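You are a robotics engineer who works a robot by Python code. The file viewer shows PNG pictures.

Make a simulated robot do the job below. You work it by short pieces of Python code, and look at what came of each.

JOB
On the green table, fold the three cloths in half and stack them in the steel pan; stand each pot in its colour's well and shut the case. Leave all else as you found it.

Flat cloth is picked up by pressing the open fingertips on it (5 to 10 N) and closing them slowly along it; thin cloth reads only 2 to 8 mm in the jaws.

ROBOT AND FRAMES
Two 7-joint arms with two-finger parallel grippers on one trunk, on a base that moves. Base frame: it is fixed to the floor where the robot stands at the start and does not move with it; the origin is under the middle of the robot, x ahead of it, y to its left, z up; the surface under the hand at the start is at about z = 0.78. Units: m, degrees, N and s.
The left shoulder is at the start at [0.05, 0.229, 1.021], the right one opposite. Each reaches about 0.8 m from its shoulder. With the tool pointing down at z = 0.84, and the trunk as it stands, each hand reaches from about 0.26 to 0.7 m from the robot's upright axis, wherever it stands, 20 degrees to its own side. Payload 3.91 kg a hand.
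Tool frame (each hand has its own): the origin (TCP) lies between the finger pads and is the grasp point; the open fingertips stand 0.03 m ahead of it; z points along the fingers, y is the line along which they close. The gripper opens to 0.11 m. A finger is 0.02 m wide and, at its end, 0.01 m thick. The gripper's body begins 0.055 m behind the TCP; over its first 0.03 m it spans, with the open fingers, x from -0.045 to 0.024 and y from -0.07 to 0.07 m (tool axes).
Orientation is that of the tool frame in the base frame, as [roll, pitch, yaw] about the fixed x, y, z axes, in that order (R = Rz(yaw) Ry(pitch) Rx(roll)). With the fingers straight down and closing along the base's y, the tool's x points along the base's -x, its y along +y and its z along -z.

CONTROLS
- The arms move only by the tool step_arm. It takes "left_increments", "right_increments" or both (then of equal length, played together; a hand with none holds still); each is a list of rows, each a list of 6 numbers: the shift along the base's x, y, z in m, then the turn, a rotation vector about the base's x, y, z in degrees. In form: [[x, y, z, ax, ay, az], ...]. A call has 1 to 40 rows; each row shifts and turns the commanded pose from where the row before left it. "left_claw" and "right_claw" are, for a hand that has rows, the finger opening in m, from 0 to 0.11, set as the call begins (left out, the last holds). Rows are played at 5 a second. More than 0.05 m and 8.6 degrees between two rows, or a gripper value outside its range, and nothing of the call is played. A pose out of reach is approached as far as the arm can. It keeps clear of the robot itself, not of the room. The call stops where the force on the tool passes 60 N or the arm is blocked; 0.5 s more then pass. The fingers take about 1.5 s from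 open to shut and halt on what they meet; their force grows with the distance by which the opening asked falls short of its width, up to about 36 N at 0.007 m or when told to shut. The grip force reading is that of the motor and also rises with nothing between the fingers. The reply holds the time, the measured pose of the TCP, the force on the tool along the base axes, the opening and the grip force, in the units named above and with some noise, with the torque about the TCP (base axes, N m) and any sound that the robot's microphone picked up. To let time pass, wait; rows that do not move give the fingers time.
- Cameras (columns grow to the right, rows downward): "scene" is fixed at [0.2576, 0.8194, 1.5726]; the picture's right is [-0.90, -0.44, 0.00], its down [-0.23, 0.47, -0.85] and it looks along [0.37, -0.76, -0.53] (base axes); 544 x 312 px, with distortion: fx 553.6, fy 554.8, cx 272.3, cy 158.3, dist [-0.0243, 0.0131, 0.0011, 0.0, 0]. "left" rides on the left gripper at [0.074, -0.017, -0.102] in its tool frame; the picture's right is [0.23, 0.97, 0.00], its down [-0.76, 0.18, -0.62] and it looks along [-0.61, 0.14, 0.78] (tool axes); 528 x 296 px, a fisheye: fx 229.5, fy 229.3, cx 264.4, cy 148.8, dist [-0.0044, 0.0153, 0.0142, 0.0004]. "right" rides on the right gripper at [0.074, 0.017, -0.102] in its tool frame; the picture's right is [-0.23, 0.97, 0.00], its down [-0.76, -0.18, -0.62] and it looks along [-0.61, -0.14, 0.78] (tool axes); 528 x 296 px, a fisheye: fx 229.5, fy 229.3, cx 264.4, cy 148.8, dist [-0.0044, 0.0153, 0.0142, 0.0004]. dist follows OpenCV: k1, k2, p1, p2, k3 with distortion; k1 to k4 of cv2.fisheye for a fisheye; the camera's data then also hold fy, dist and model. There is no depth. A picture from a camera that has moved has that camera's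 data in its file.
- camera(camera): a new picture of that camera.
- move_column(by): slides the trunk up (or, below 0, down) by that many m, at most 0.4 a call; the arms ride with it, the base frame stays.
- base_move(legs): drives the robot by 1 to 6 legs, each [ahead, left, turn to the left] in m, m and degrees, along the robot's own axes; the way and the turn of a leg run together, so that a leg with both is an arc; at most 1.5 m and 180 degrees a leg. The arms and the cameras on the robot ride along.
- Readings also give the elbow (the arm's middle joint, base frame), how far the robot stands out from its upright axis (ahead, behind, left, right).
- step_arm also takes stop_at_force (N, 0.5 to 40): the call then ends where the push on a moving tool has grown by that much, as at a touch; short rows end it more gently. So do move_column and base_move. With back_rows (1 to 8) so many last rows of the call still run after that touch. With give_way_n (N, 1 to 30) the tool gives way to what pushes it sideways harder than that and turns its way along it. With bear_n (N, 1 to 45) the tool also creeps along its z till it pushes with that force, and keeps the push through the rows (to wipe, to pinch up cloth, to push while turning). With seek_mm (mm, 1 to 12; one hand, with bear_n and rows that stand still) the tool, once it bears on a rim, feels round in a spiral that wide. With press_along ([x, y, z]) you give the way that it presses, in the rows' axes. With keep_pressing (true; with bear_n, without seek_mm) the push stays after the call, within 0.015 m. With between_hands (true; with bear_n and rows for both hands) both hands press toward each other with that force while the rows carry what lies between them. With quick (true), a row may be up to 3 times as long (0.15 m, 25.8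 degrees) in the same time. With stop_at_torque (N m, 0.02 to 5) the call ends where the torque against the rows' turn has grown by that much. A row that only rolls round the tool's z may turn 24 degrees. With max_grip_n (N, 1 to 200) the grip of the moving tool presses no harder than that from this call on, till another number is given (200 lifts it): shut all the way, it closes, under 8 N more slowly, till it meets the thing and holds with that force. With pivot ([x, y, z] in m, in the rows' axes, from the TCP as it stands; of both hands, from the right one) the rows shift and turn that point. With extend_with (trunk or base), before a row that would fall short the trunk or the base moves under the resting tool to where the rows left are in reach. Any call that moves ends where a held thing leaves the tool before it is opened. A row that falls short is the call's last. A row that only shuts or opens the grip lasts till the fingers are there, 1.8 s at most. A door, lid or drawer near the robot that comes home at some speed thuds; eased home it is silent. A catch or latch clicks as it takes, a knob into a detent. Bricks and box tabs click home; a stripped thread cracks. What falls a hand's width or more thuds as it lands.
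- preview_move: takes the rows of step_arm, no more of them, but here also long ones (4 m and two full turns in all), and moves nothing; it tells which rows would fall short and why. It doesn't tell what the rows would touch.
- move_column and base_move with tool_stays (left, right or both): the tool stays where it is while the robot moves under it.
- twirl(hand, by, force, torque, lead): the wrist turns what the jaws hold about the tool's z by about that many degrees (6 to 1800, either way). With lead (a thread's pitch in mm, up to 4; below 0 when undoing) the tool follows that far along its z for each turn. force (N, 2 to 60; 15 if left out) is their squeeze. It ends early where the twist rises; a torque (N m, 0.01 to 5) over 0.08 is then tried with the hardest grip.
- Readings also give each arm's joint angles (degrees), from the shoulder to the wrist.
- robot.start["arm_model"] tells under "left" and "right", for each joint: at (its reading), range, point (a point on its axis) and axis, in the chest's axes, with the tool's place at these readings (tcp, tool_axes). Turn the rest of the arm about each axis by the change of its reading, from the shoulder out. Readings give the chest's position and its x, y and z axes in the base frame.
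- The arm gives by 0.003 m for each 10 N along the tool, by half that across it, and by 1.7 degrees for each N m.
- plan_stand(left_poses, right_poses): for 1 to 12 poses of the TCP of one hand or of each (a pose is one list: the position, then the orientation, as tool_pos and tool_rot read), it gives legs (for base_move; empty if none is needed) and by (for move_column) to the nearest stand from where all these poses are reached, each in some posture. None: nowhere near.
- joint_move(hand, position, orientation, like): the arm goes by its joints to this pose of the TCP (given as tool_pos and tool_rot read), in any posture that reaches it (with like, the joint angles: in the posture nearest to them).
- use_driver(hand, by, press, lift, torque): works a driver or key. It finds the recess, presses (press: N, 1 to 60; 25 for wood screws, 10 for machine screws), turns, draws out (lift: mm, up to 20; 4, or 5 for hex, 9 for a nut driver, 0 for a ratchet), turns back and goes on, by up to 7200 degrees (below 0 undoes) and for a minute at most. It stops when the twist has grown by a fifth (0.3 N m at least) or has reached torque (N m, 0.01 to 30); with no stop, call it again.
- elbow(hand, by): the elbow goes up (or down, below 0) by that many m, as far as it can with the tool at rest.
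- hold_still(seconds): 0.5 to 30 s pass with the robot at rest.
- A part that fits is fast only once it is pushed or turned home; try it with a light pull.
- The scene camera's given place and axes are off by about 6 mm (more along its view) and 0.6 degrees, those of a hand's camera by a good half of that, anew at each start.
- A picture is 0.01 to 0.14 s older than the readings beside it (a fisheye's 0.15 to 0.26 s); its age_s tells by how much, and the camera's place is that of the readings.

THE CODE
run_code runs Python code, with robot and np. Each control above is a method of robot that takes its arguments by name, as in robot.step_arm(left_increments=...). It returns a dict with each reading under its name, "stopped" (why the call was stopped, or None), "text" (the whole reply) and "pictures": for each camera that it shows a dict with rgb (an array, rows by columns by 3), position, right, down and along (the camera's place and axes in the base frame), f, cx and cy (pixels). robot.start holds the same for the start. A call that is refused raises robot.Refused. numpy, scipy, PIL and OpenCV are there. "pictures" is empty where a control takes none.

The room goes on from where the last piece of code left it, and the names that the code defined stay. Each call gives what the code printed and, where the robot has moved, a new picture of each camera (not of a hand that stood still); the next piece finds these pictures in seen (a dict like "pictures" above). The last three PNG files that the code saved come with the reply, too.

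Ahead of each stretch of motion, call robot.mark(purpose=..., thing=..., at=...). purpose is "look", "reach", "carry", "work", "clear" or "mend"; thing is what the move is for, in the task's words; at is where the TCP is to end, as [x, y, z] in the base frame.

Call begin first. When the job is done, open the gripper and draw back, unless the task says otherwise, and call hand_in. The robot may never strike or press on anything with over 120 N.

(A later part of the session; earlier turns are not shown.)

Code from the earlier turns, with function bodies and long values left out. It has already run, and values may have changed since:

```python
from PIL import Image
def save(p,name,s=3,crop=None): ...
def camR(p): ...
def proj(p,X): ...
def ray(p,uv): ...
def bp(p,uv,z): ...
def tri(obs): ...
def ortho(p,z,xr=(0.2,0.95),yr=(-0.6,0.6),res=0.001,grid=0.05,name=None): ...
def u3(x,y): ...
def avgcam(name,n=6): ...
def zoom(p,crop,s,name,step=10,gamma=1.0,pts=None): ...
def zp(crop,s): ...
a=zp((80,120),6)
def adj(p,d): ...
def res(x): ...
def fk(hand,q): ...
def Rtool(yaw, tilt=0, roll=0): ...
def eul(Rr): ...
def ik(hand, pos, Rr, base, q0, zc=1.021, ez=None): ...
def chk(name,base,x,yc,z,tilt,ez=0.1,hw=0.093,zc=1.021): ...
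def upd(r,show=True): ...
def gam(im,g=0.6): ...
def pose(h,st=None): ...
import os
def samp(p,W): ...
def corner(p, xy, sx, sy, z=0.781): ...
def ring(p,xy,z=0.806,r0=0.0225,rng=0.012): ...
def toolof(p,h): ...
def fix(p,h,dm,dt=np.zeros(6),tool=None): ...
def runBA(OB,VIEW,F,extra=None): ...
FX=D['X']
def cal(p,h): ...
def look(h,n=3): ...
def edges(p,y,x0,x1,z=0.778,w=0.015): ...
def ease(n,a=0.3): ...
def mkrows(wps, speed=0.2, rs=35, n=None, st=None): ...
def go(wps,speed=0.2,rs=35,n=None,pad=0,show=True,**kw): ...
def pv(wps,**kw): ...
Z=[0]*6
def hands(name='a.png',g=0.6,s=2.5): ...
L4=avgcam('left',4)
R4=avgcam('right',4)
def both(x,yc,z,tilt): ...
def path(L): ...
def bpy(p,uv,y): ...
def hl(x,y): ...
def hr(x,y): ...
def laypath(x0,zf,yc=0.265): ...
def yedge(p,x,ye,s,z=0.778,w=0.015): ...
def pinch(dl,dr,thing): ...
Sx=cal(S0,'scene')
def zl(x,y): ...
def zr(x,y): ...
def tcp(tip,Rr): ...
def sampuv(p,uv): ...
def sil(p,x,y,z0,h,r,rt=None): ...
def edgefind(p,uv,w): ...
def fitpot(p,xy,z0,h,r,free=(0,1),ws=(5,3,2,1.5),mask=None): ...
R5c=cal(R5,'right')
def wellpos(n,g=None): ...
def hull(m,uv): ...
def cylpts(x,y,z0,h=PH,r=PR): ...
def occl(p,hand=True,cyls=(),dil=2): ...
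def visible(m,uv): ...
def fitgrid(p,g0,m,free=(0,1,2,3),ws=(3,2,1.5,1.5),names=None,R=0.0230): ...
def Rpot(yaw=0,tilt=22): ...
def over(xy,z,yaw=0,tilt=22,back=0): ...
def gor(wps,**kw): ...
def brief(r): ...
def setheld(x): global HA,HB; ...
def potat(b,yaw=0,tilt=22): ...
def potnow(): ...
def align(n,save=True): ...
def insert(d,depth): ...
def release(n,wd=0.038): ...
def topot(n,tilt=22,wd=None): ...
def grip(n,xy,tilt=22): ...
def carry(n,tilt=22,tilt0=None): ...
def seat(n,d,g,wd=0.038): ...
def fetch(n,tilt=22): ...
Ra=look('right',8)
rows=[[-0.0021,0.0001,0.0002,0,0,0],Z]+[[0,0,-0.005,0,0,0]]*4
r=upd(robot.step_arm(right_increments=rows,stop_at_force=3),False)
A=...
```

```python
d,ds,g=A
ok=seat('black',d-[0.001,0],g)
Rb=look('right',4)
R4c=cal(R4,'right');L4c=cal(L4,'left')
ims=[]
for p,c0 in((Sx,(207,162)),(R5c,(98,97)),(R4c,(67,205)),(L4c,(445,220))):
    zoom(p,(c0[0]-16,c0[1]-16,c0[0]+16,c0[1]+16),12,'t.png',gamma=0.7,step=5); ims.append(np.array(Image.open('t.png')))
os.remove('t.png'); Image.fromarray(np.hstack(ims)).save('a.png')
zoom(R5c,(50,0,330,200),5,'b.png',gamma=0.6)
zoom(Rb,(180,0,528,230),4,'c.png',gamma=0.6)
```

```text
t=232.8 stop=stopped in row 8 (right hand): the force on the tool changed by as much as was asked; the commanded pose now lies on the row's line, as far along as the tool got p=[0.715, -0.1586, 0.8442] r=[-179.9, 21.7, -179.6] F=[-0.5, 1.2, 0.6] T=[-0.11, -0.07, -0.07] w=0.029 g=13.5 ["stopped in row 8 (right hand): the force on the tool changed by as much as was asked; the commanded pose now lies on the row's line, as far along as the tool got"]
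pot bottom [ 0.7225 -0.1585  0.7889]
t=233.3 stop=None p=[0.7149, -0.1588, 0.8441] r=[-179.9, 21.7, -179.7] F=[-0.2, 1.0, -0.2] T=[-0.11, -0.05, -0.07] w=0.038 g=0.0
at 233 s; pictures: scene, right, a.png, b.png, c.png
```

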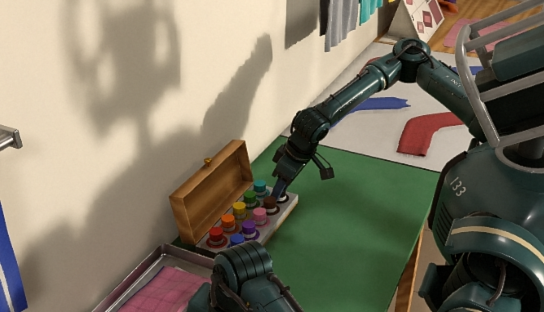

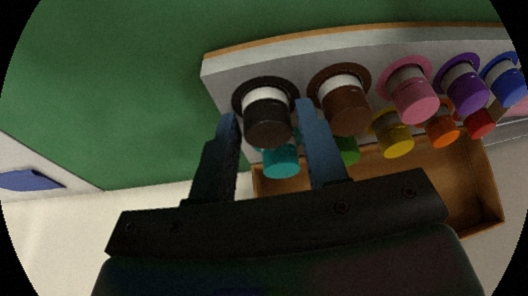

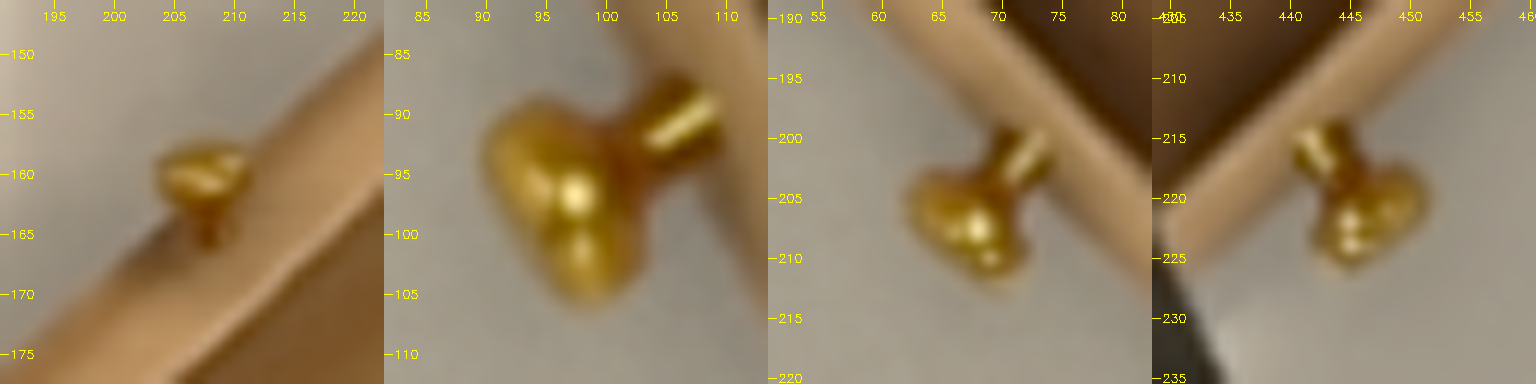

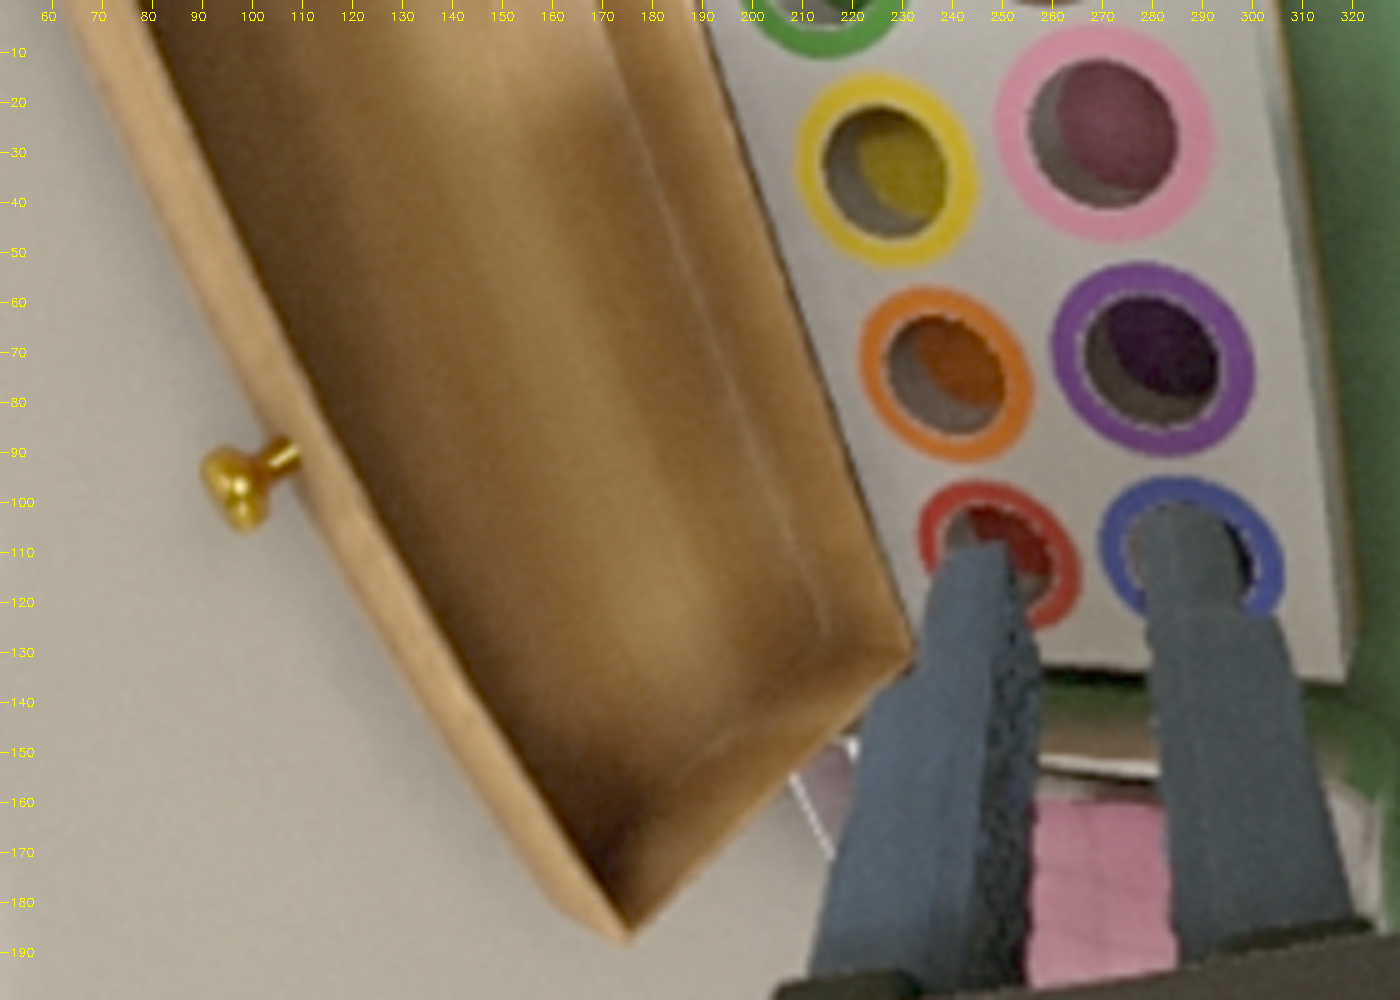

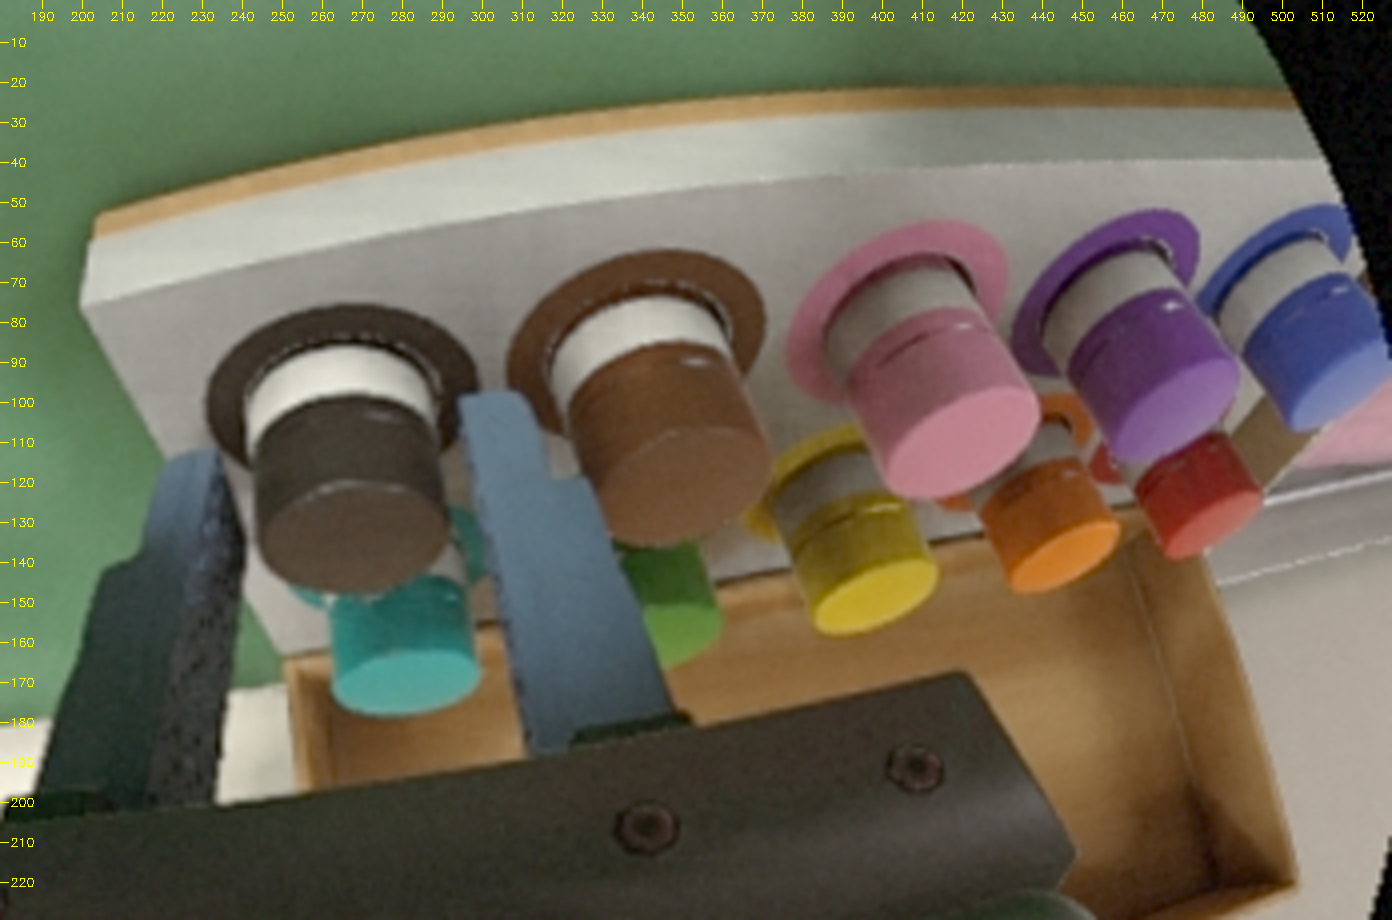

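```python
print('knob',tri([(Sx,(207.5,160.2)),(R5c,(96.3,97.0)),(R4c,(67.2,207)),(L4c,(446.5,221.2))]))
print('knob S+R5',tri([(Sx,(207.5,160.2)),(R5c,(96.3,97.0))]))
print('stem foot',tri([(Sx,(207.9,165.5)),(R5c,(108,89.5)),(R4c,(72.5,201)),(L4c,(442,215))]))
print('lid front-left rim corner',tri([(Sx,a(622,470)),(R5c,(175,188))]))
print('lid top-left corner',tri([(Sx,a(534,462)),(R5c,(160,181))]))
print('hinge left',tri([(Sx,a(694,752)),(R5c,(232.3,130.5))]))
print('hinge by Rb',bp(Rb,[(250,162.5),(300,155),(380,142),(465,126)],0.8045))
print('front top edge',bp(Rb,[(199.5,76),(300,52),(500,39.5)],0.8045))
print('wall by R5: table back edge', FX['tblFR'])
```

```text
knob (array([ 0.8539, -0.0547,  0.9285]), [array([-0.7,  0.4]), array([ 1.2, -0. ]), array([-0.3,  0.8]), array([-1.2,  1. ])])
knob S+R5 (array([ 0.8524, -0.0555,  0.9299]), [array([-0. , -0.2]), array([ 0.4, -0.1])])
stem foot (array([ 0.8521, -0.0541,  0.9153]), [array([-0.2,  0.4]), array([0.4, 0.7]), array([-0.6,  0.2]), array([-0.6,  0.4])])
lid front-left rim corner (array([0.8304, 0.0767, 0.9183]), [array([-0.1, -0.2]), array([ 0.3, -0.1])])
lid top-left corner (array([0.8658, 0.0789, 0.9126]), [array([-0.1, -0.2]), array([ 0.4, -0.1])])
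hinge left (array([0.8119, 0.0781, 0.8025]), [array([-0.2, -0.2]), array([ 0.4, -0.1])])
hinge by Rb [[ 0.8064 -0.1909  0.8045]
 [ 0.8088 -0.1412  0.8045]
 [ 0.8124 -0.0571  0.8045]
 [ 0.8146  0.0616  0.8045]]
front top edge [[ 0.6891 -0.1904  0.8045]
 [ 0.6885 -0.1314  0.8045]
 [ 0.6907  0.0222  0.8045]]
wall by R5: table back edge [ 0.8717 -0.4778  0.7792]
at 233 s; pictures: none, as the robot has not moved
```

```python
KN=np.array([0.853,-0.0552,0.9295]); HG=np.array([0.811,0.8035])
def atknob(k,tilt,back=0):
    Rr=Rtool(180,tilt); return np.array(k,float)-Rr.apply([0,0,0.0245+back]),Rr
t,Rr=pose('right')
robot.mark(purpose='reach',thing='case lid knob',at=atknob(KN,28)[0].round(3).tolist())
r=gor([(t+[-0.003,0,0.035],Rr),(np.array([0.755,-0.095,0.96]),Rtool(180,26)),atknob(KN,28,0.025)],speed=0.17,pad=2)
Ra=look('right',4); Sa=look('scene',4)
zoom(Ra,(200,50,330,160),8,'a.png',gamma=0.6,pts=proj(Ra,[KN]))
zoom(Sa,(160,90,300,270),6,'b.png',gamma=0.7)
```

```text
t=235.9 stop=None p=[0.8298, -0.055, 0.9741] r=[179.8, 27.9, 179.8] F=[-0.4, 1.2, 0.2] T=[-0.14, -0.04, -0.1] w=0.038 g=0.0
at 236 s; pictures: scene, right, a.png, b.png
```

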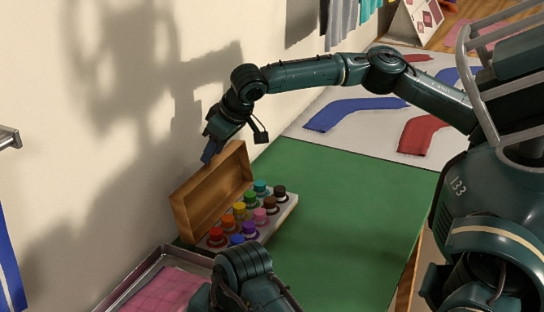

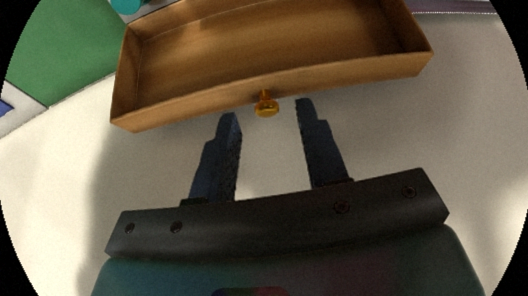

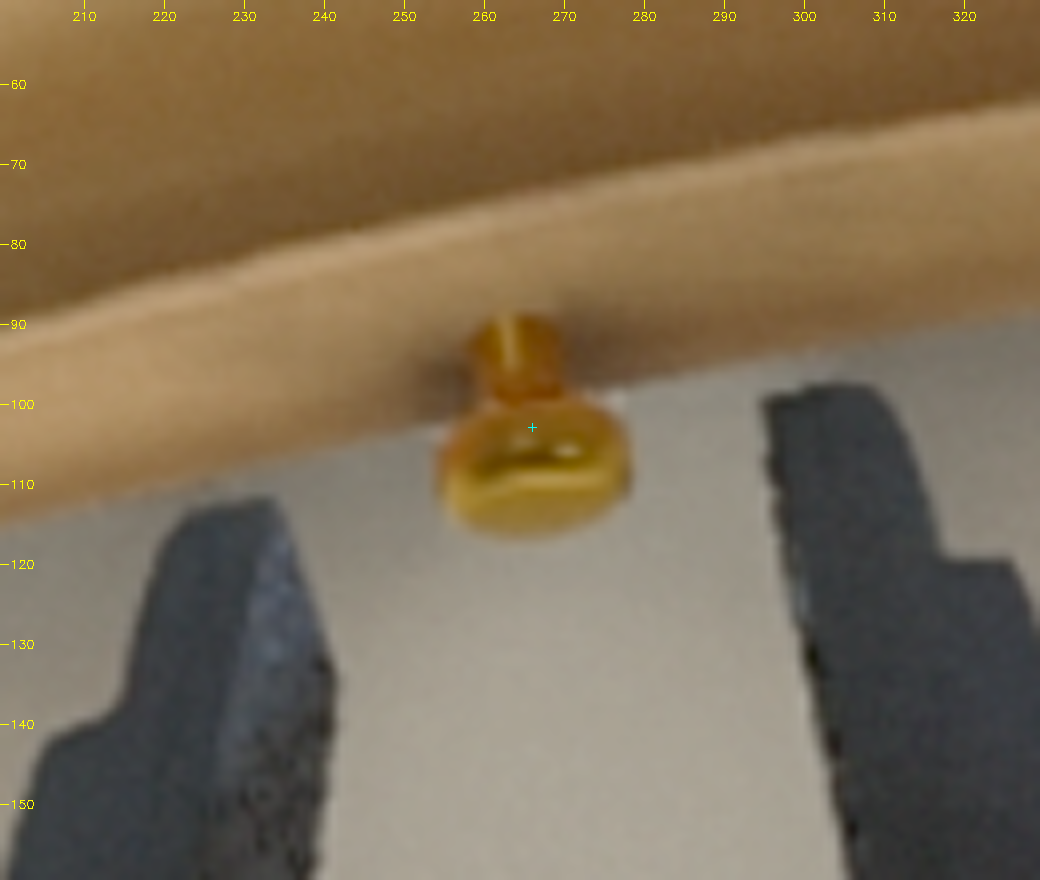

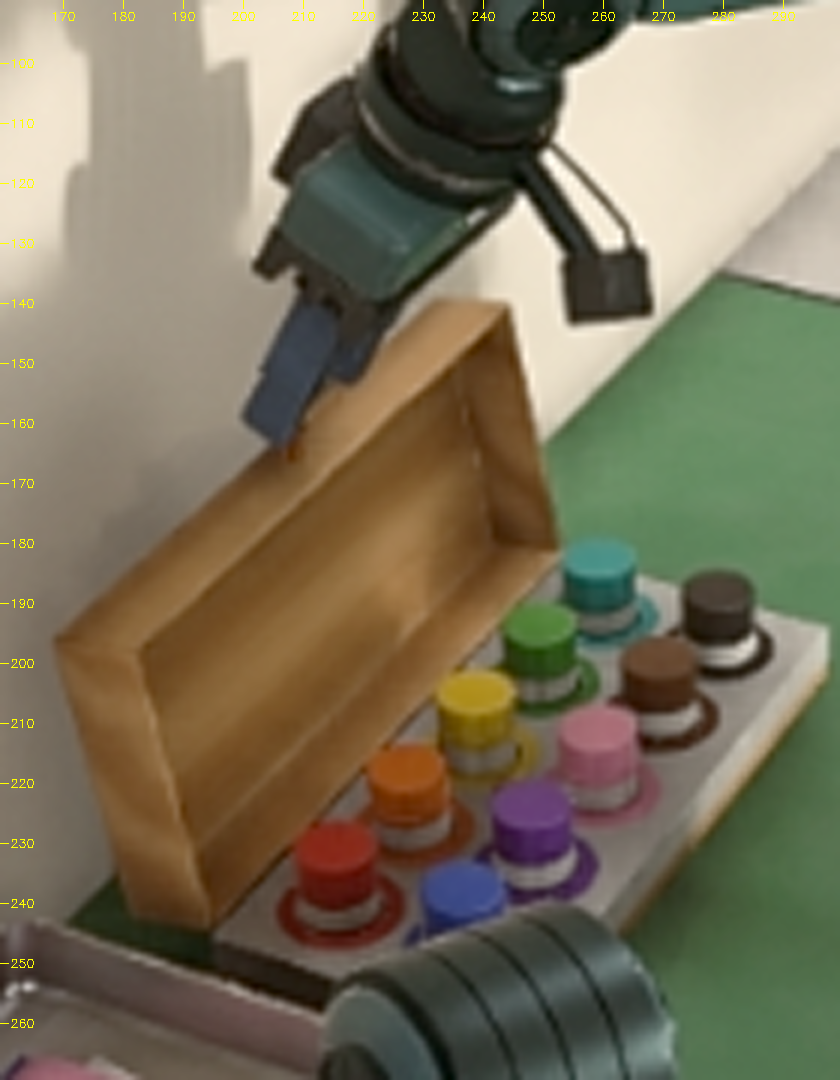

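```python
rr=ray(Ra,[(266.2,108)])[0]; KN=Ra['position']+rr*(0.8542-Ra['position'][0])/rr[0]; print(KN)
HG=np.array([0.812,0.8055])
r=gor([atknob(KN,28)],speed=0.05,stop_at_force=4)
if not r['stopped']:
    r=upd(robot.step_arm(right_increments=[Z]*3,right_claw=0,max_grip_n=10),False); brief(r)
    zoom(look('right',4),(200,70,330,180),8,'a.png',gamma=0.6)
def arcwp(a0,a1,t0,t1,n):
    v=KN[[0,2]]-HG; R_=np.linalg.norm(v); ph=np.arctan2(v[0],v[1]); o=[]
    for s in np.linspace(0,1,n+1)[1:]:
        an=ph-np.radians(a0+(a1-a0)*s); o.append(atknob([HG[0]+R_*np.sin(an),KN[1],HG[1]+R_*np.cos(an)],t0+(t1-t0)*s))
    return o
pv({'right':arcwp(0,99,28,52,20)})
```

```text
[ 0.8542 -0.0557  0.933 ]
t=237.3 stop=None p=[0.8428, -0.0557, 0.9542] r=[179.8, 27.9, 179.8] F=[-0.2, 1.3, 0.4] T=[-0.14, -0.01, -0.1] w=0.038 g=0.1 
t=239.5 stop=None p=[0.8428, -0.0556, 0.9543] r=[-179.8, 28.2, -179.8] F=[-0.4, 0.9, 0.3] T=[-0.14, -0.04, -0.1] w=0.0177 g=7.9 
every row is in reach
at 240 s; pictures: scene, right, a.png
```

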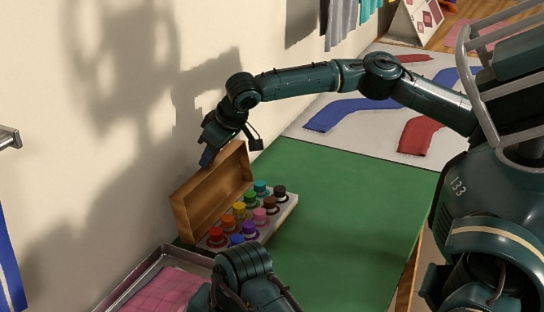

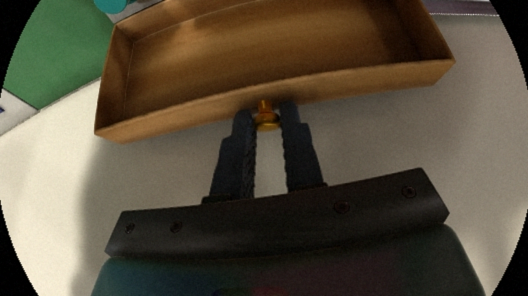

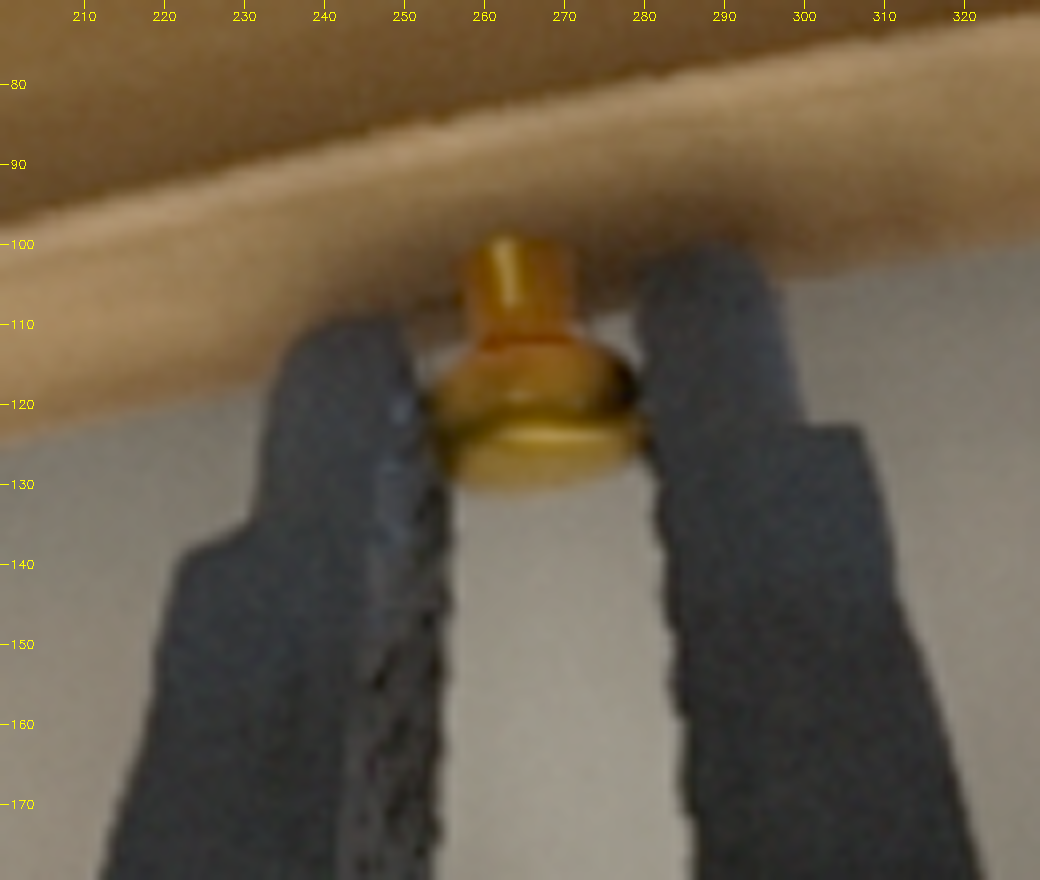

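```python
robot.mark(purpose='work',thing='case lid',at=arcwp(0,99.5,28,52,1)[0][0].round(3).tolist())
r=gor(arcwp(0,45,28,39,9),speed=0.07)
zoom(look('right',2),(200,70,330,180),6,'a.png',gamma=0.6)
if not r['stopped'] and r['right_gripper_width']>0.015 and np.linalg.norm(np.array(r['right_ft_force'])-[-0.3,1.1,0.2])<6:
    r=gor(arcwp(45,90,39,50,9),speed=0.07)
    zoom(look('right',2),(180,30,350,200),5,'b.png',gamma=0.6)
    zoom(look('scene',3),(170,140,340,290),6,'c.png',gamma=0.7)
```

```text
t=242.1 stop=None p=[0.7355, -0.0568, 0.944] r=[180.0, 38.9, -179.9] F=[-0.9, -1.4, -0.1] T=[-0.15, -0.03, -0.12] w=0.0177 g=7.8 
t=244.7 stop=None p=[0.6652, -0.0571, 0.8638] r=[-179.9, 50.2, 179.7] F=[-2.9, -4.7, 1.4] T=[-0.22, -0.06, -0.29] w=0.0177 g=7.2
at 245 s; pictures: scene, right, a.png, b.png, c.png
```

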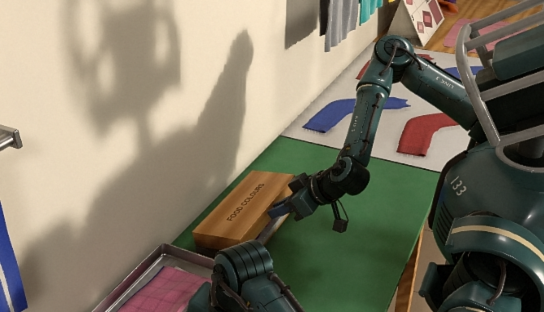

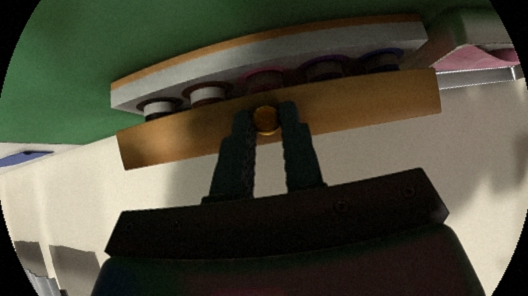

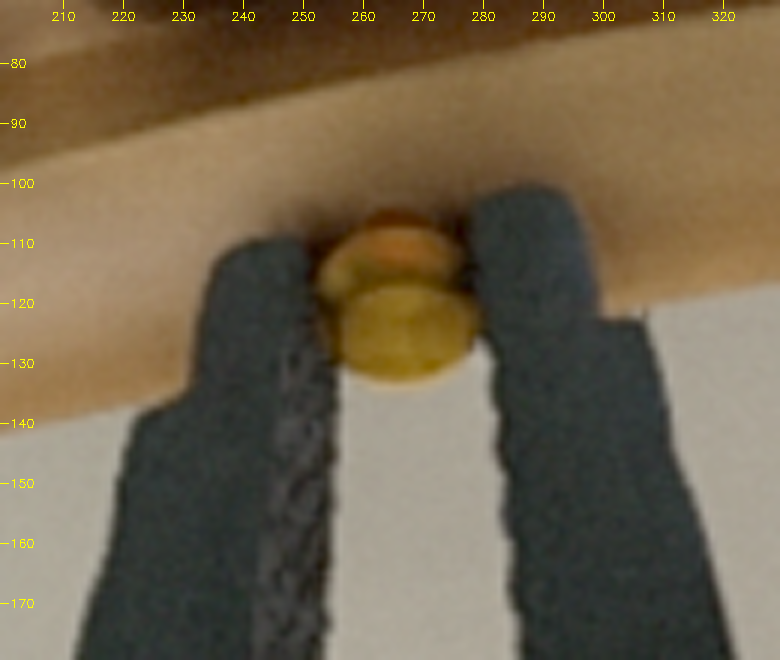

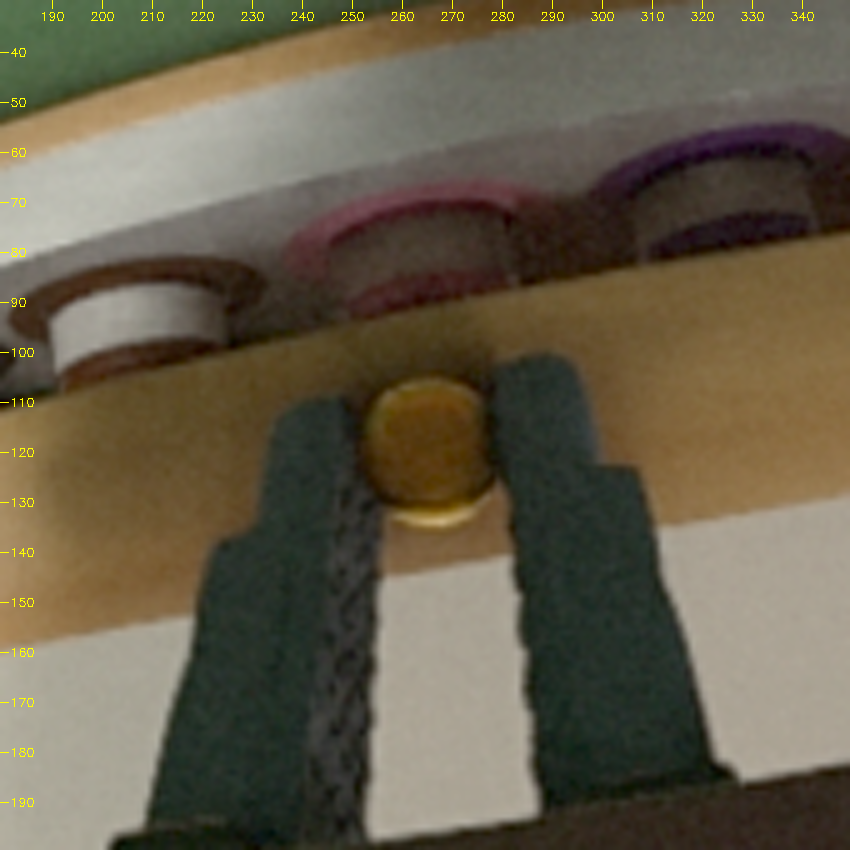

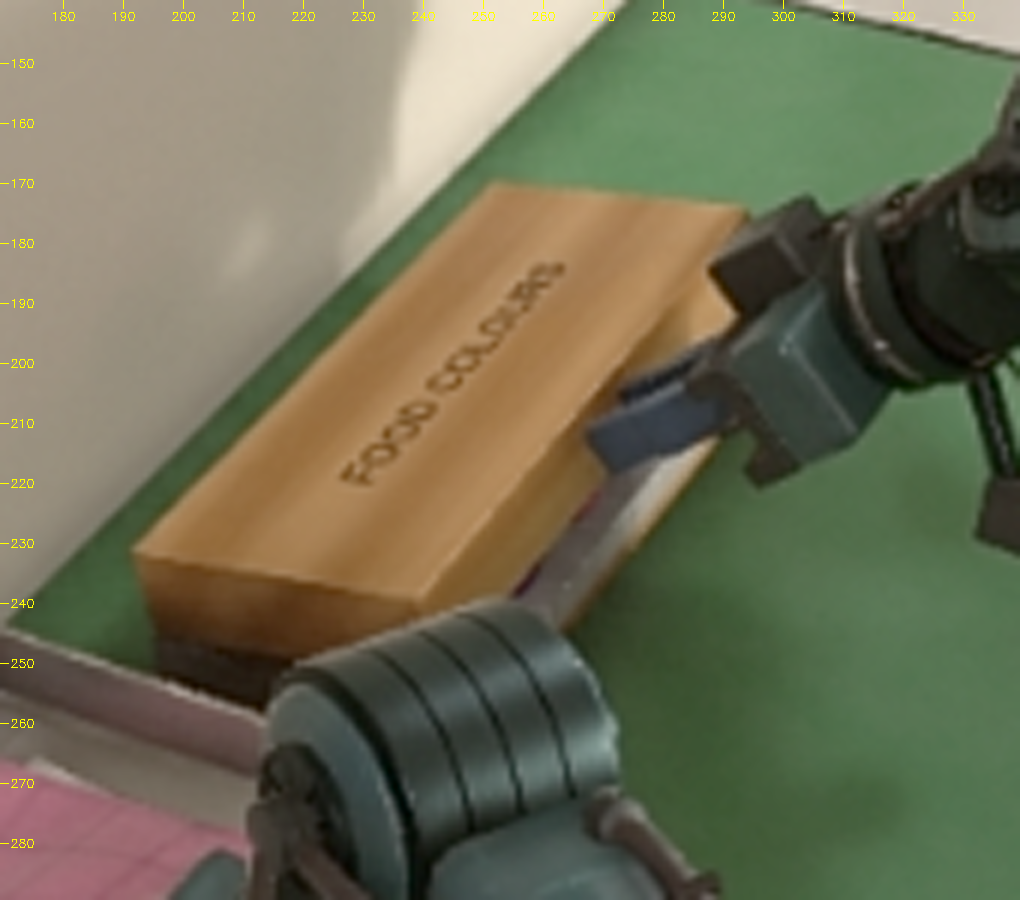

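```python
KN[1]=-0.0582
wps=[(p+[-0.001,0,0],R_) for p,R_ in arcwp(90,102,50,51,4)]
r=gor(wps,speed=0.03,stop_at_force=6)
print(r['text'].split('\n')[-3:])
zoom(look('right',3),(90,0,460,220),4,'b.png',gamma=0.6)
zoom(look('scene',3),(170,140,340,290),6,'c.png',gamma=0.7)
```

```text
t=246.7 stop=stopped in row 7 (right hand): the force on the tool changed by as much as was asked; the commanded pose now lies on the row's line, as far along as the tool got p=[0.659, -0.0571, 0.8424] r=[179.6, 50.7, 179.5] F=[-2.9, -0.6, 0.3] T=[-0.18, -0.03, -0.25] w=0.0177 g=7.4 ['heard: thud', "stopped in row 7 (right hand): the force on the tool changed by as much as was asked; the commanded pose now lies on the row's line, as far along as the tool got"]
['chest axes: [[1.0, 0.0007, 0.0001], [-0.0007, 1.0, 0.0002], [-0.0001, -0.0002, 1.0]]', 'heard: thud', "stopped in row 7 (right hand): the force on the tool changed by as much as was asked; the commanded pose now lies on the row's line, as far along as the tool got"]
at 247 s; pictures: scene, right, b.png, c.png
```

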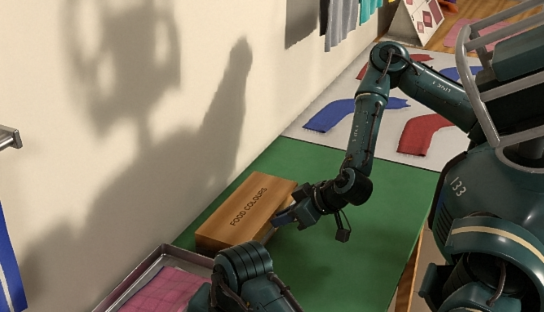

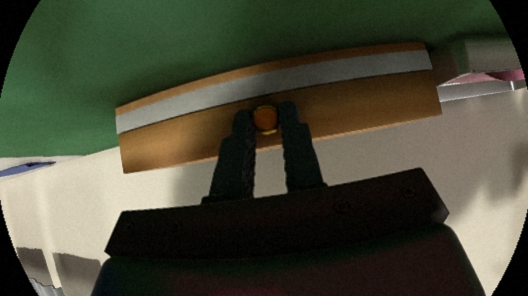

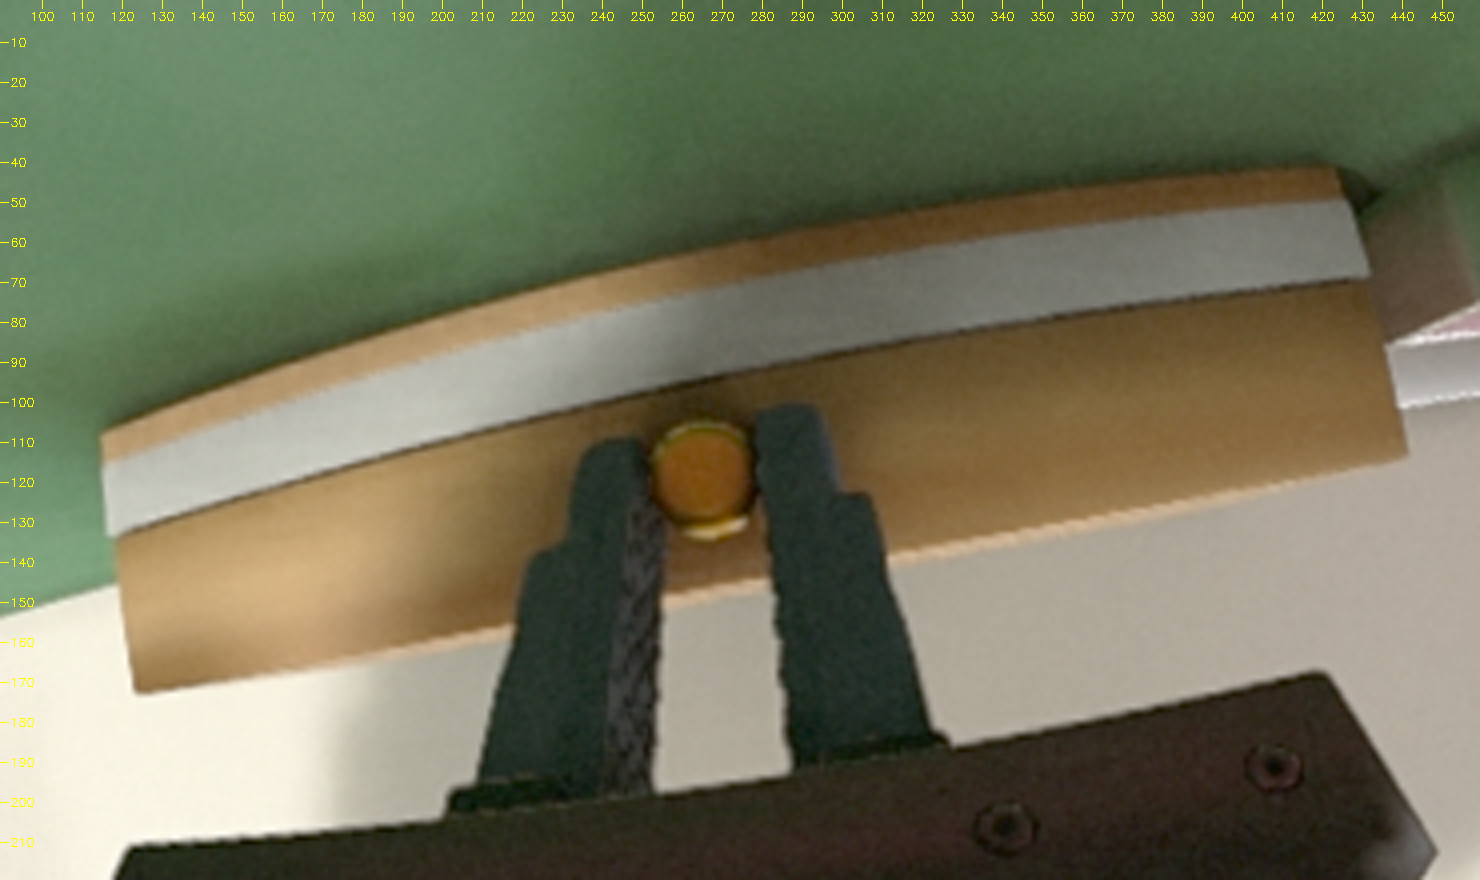

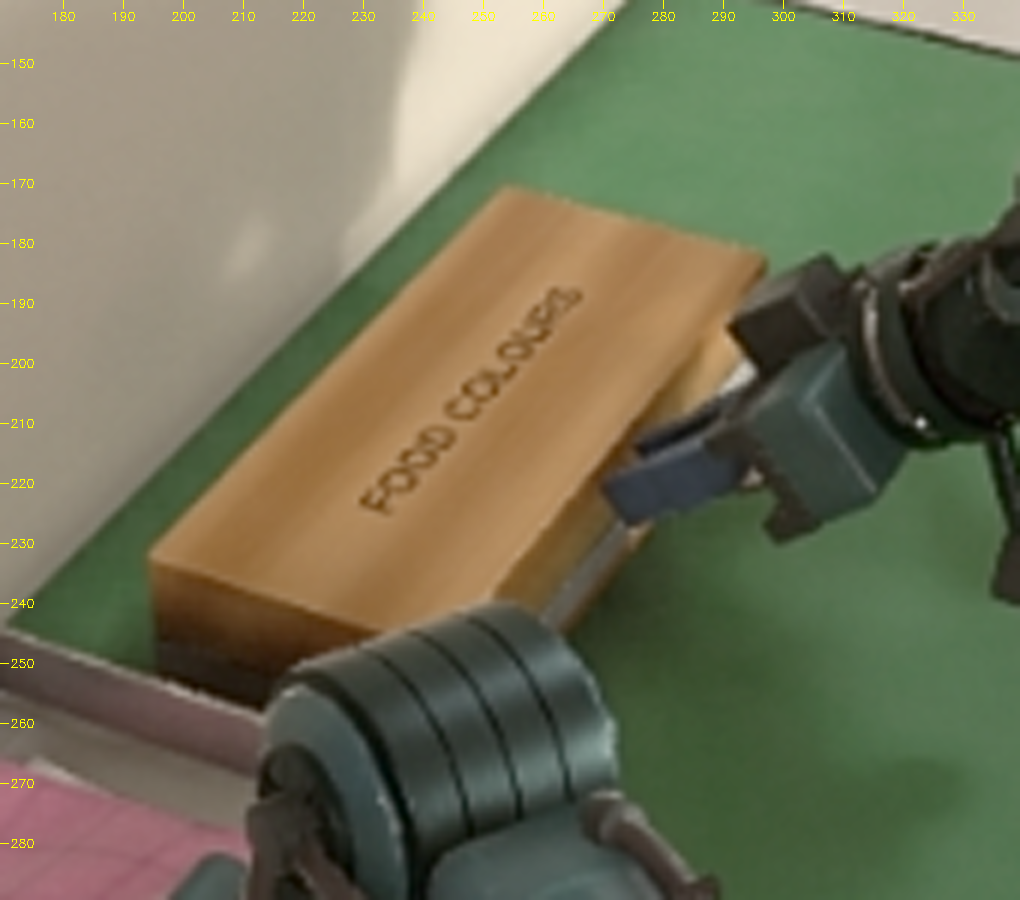

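```python
robot.mark(purpose='clear',thing='case lid',at=[0.56,-0.15,0.95])
r=upd(robot.step_arm(right_increments=[Z],right_claw=0.04,max_grip_n=200),False); brief(r)
t,Rr=pose('right')
r=gor([(t+Rr.apply([0,0,-0.035]),Rr),(np.array([0.57,-0.14,0.95]),Rtool(180,30))],speed=0.15,pad=1,right_claw=0.11)
Ra=look('right',4);La=look('left',4);Sa=look('scene',4)
zoom(Ra,(130,0,528,200),4,'a.png',gamma=0.65)
zoom(La,(280,20,460,210),6,'b.png',gamma=0.6)
zoom(Sa,(80,150,320,312),6,'c.png',gamma=0.7)
```

```text
t=247.2 stop=None p=[0.6586, -0.055, 0.8424] r=[179.5, 50.6, 179.9] F=[-4.0, 1.7, 1.0] T=[-0.13, 0.06, -0.27] w=0.0397 g=0.1 
t=249.2 stop=None p=[0.5714, -0.141, 0.9501] r=[-179.9, 30.1, -179.7] F=[-0.1, 1.0, 0.4] T=[-0.11, 0.01, -0.1] w=0.1099 g=0.2
at 249 s; pictures: scene, right, a.png, b.png, c.png
```

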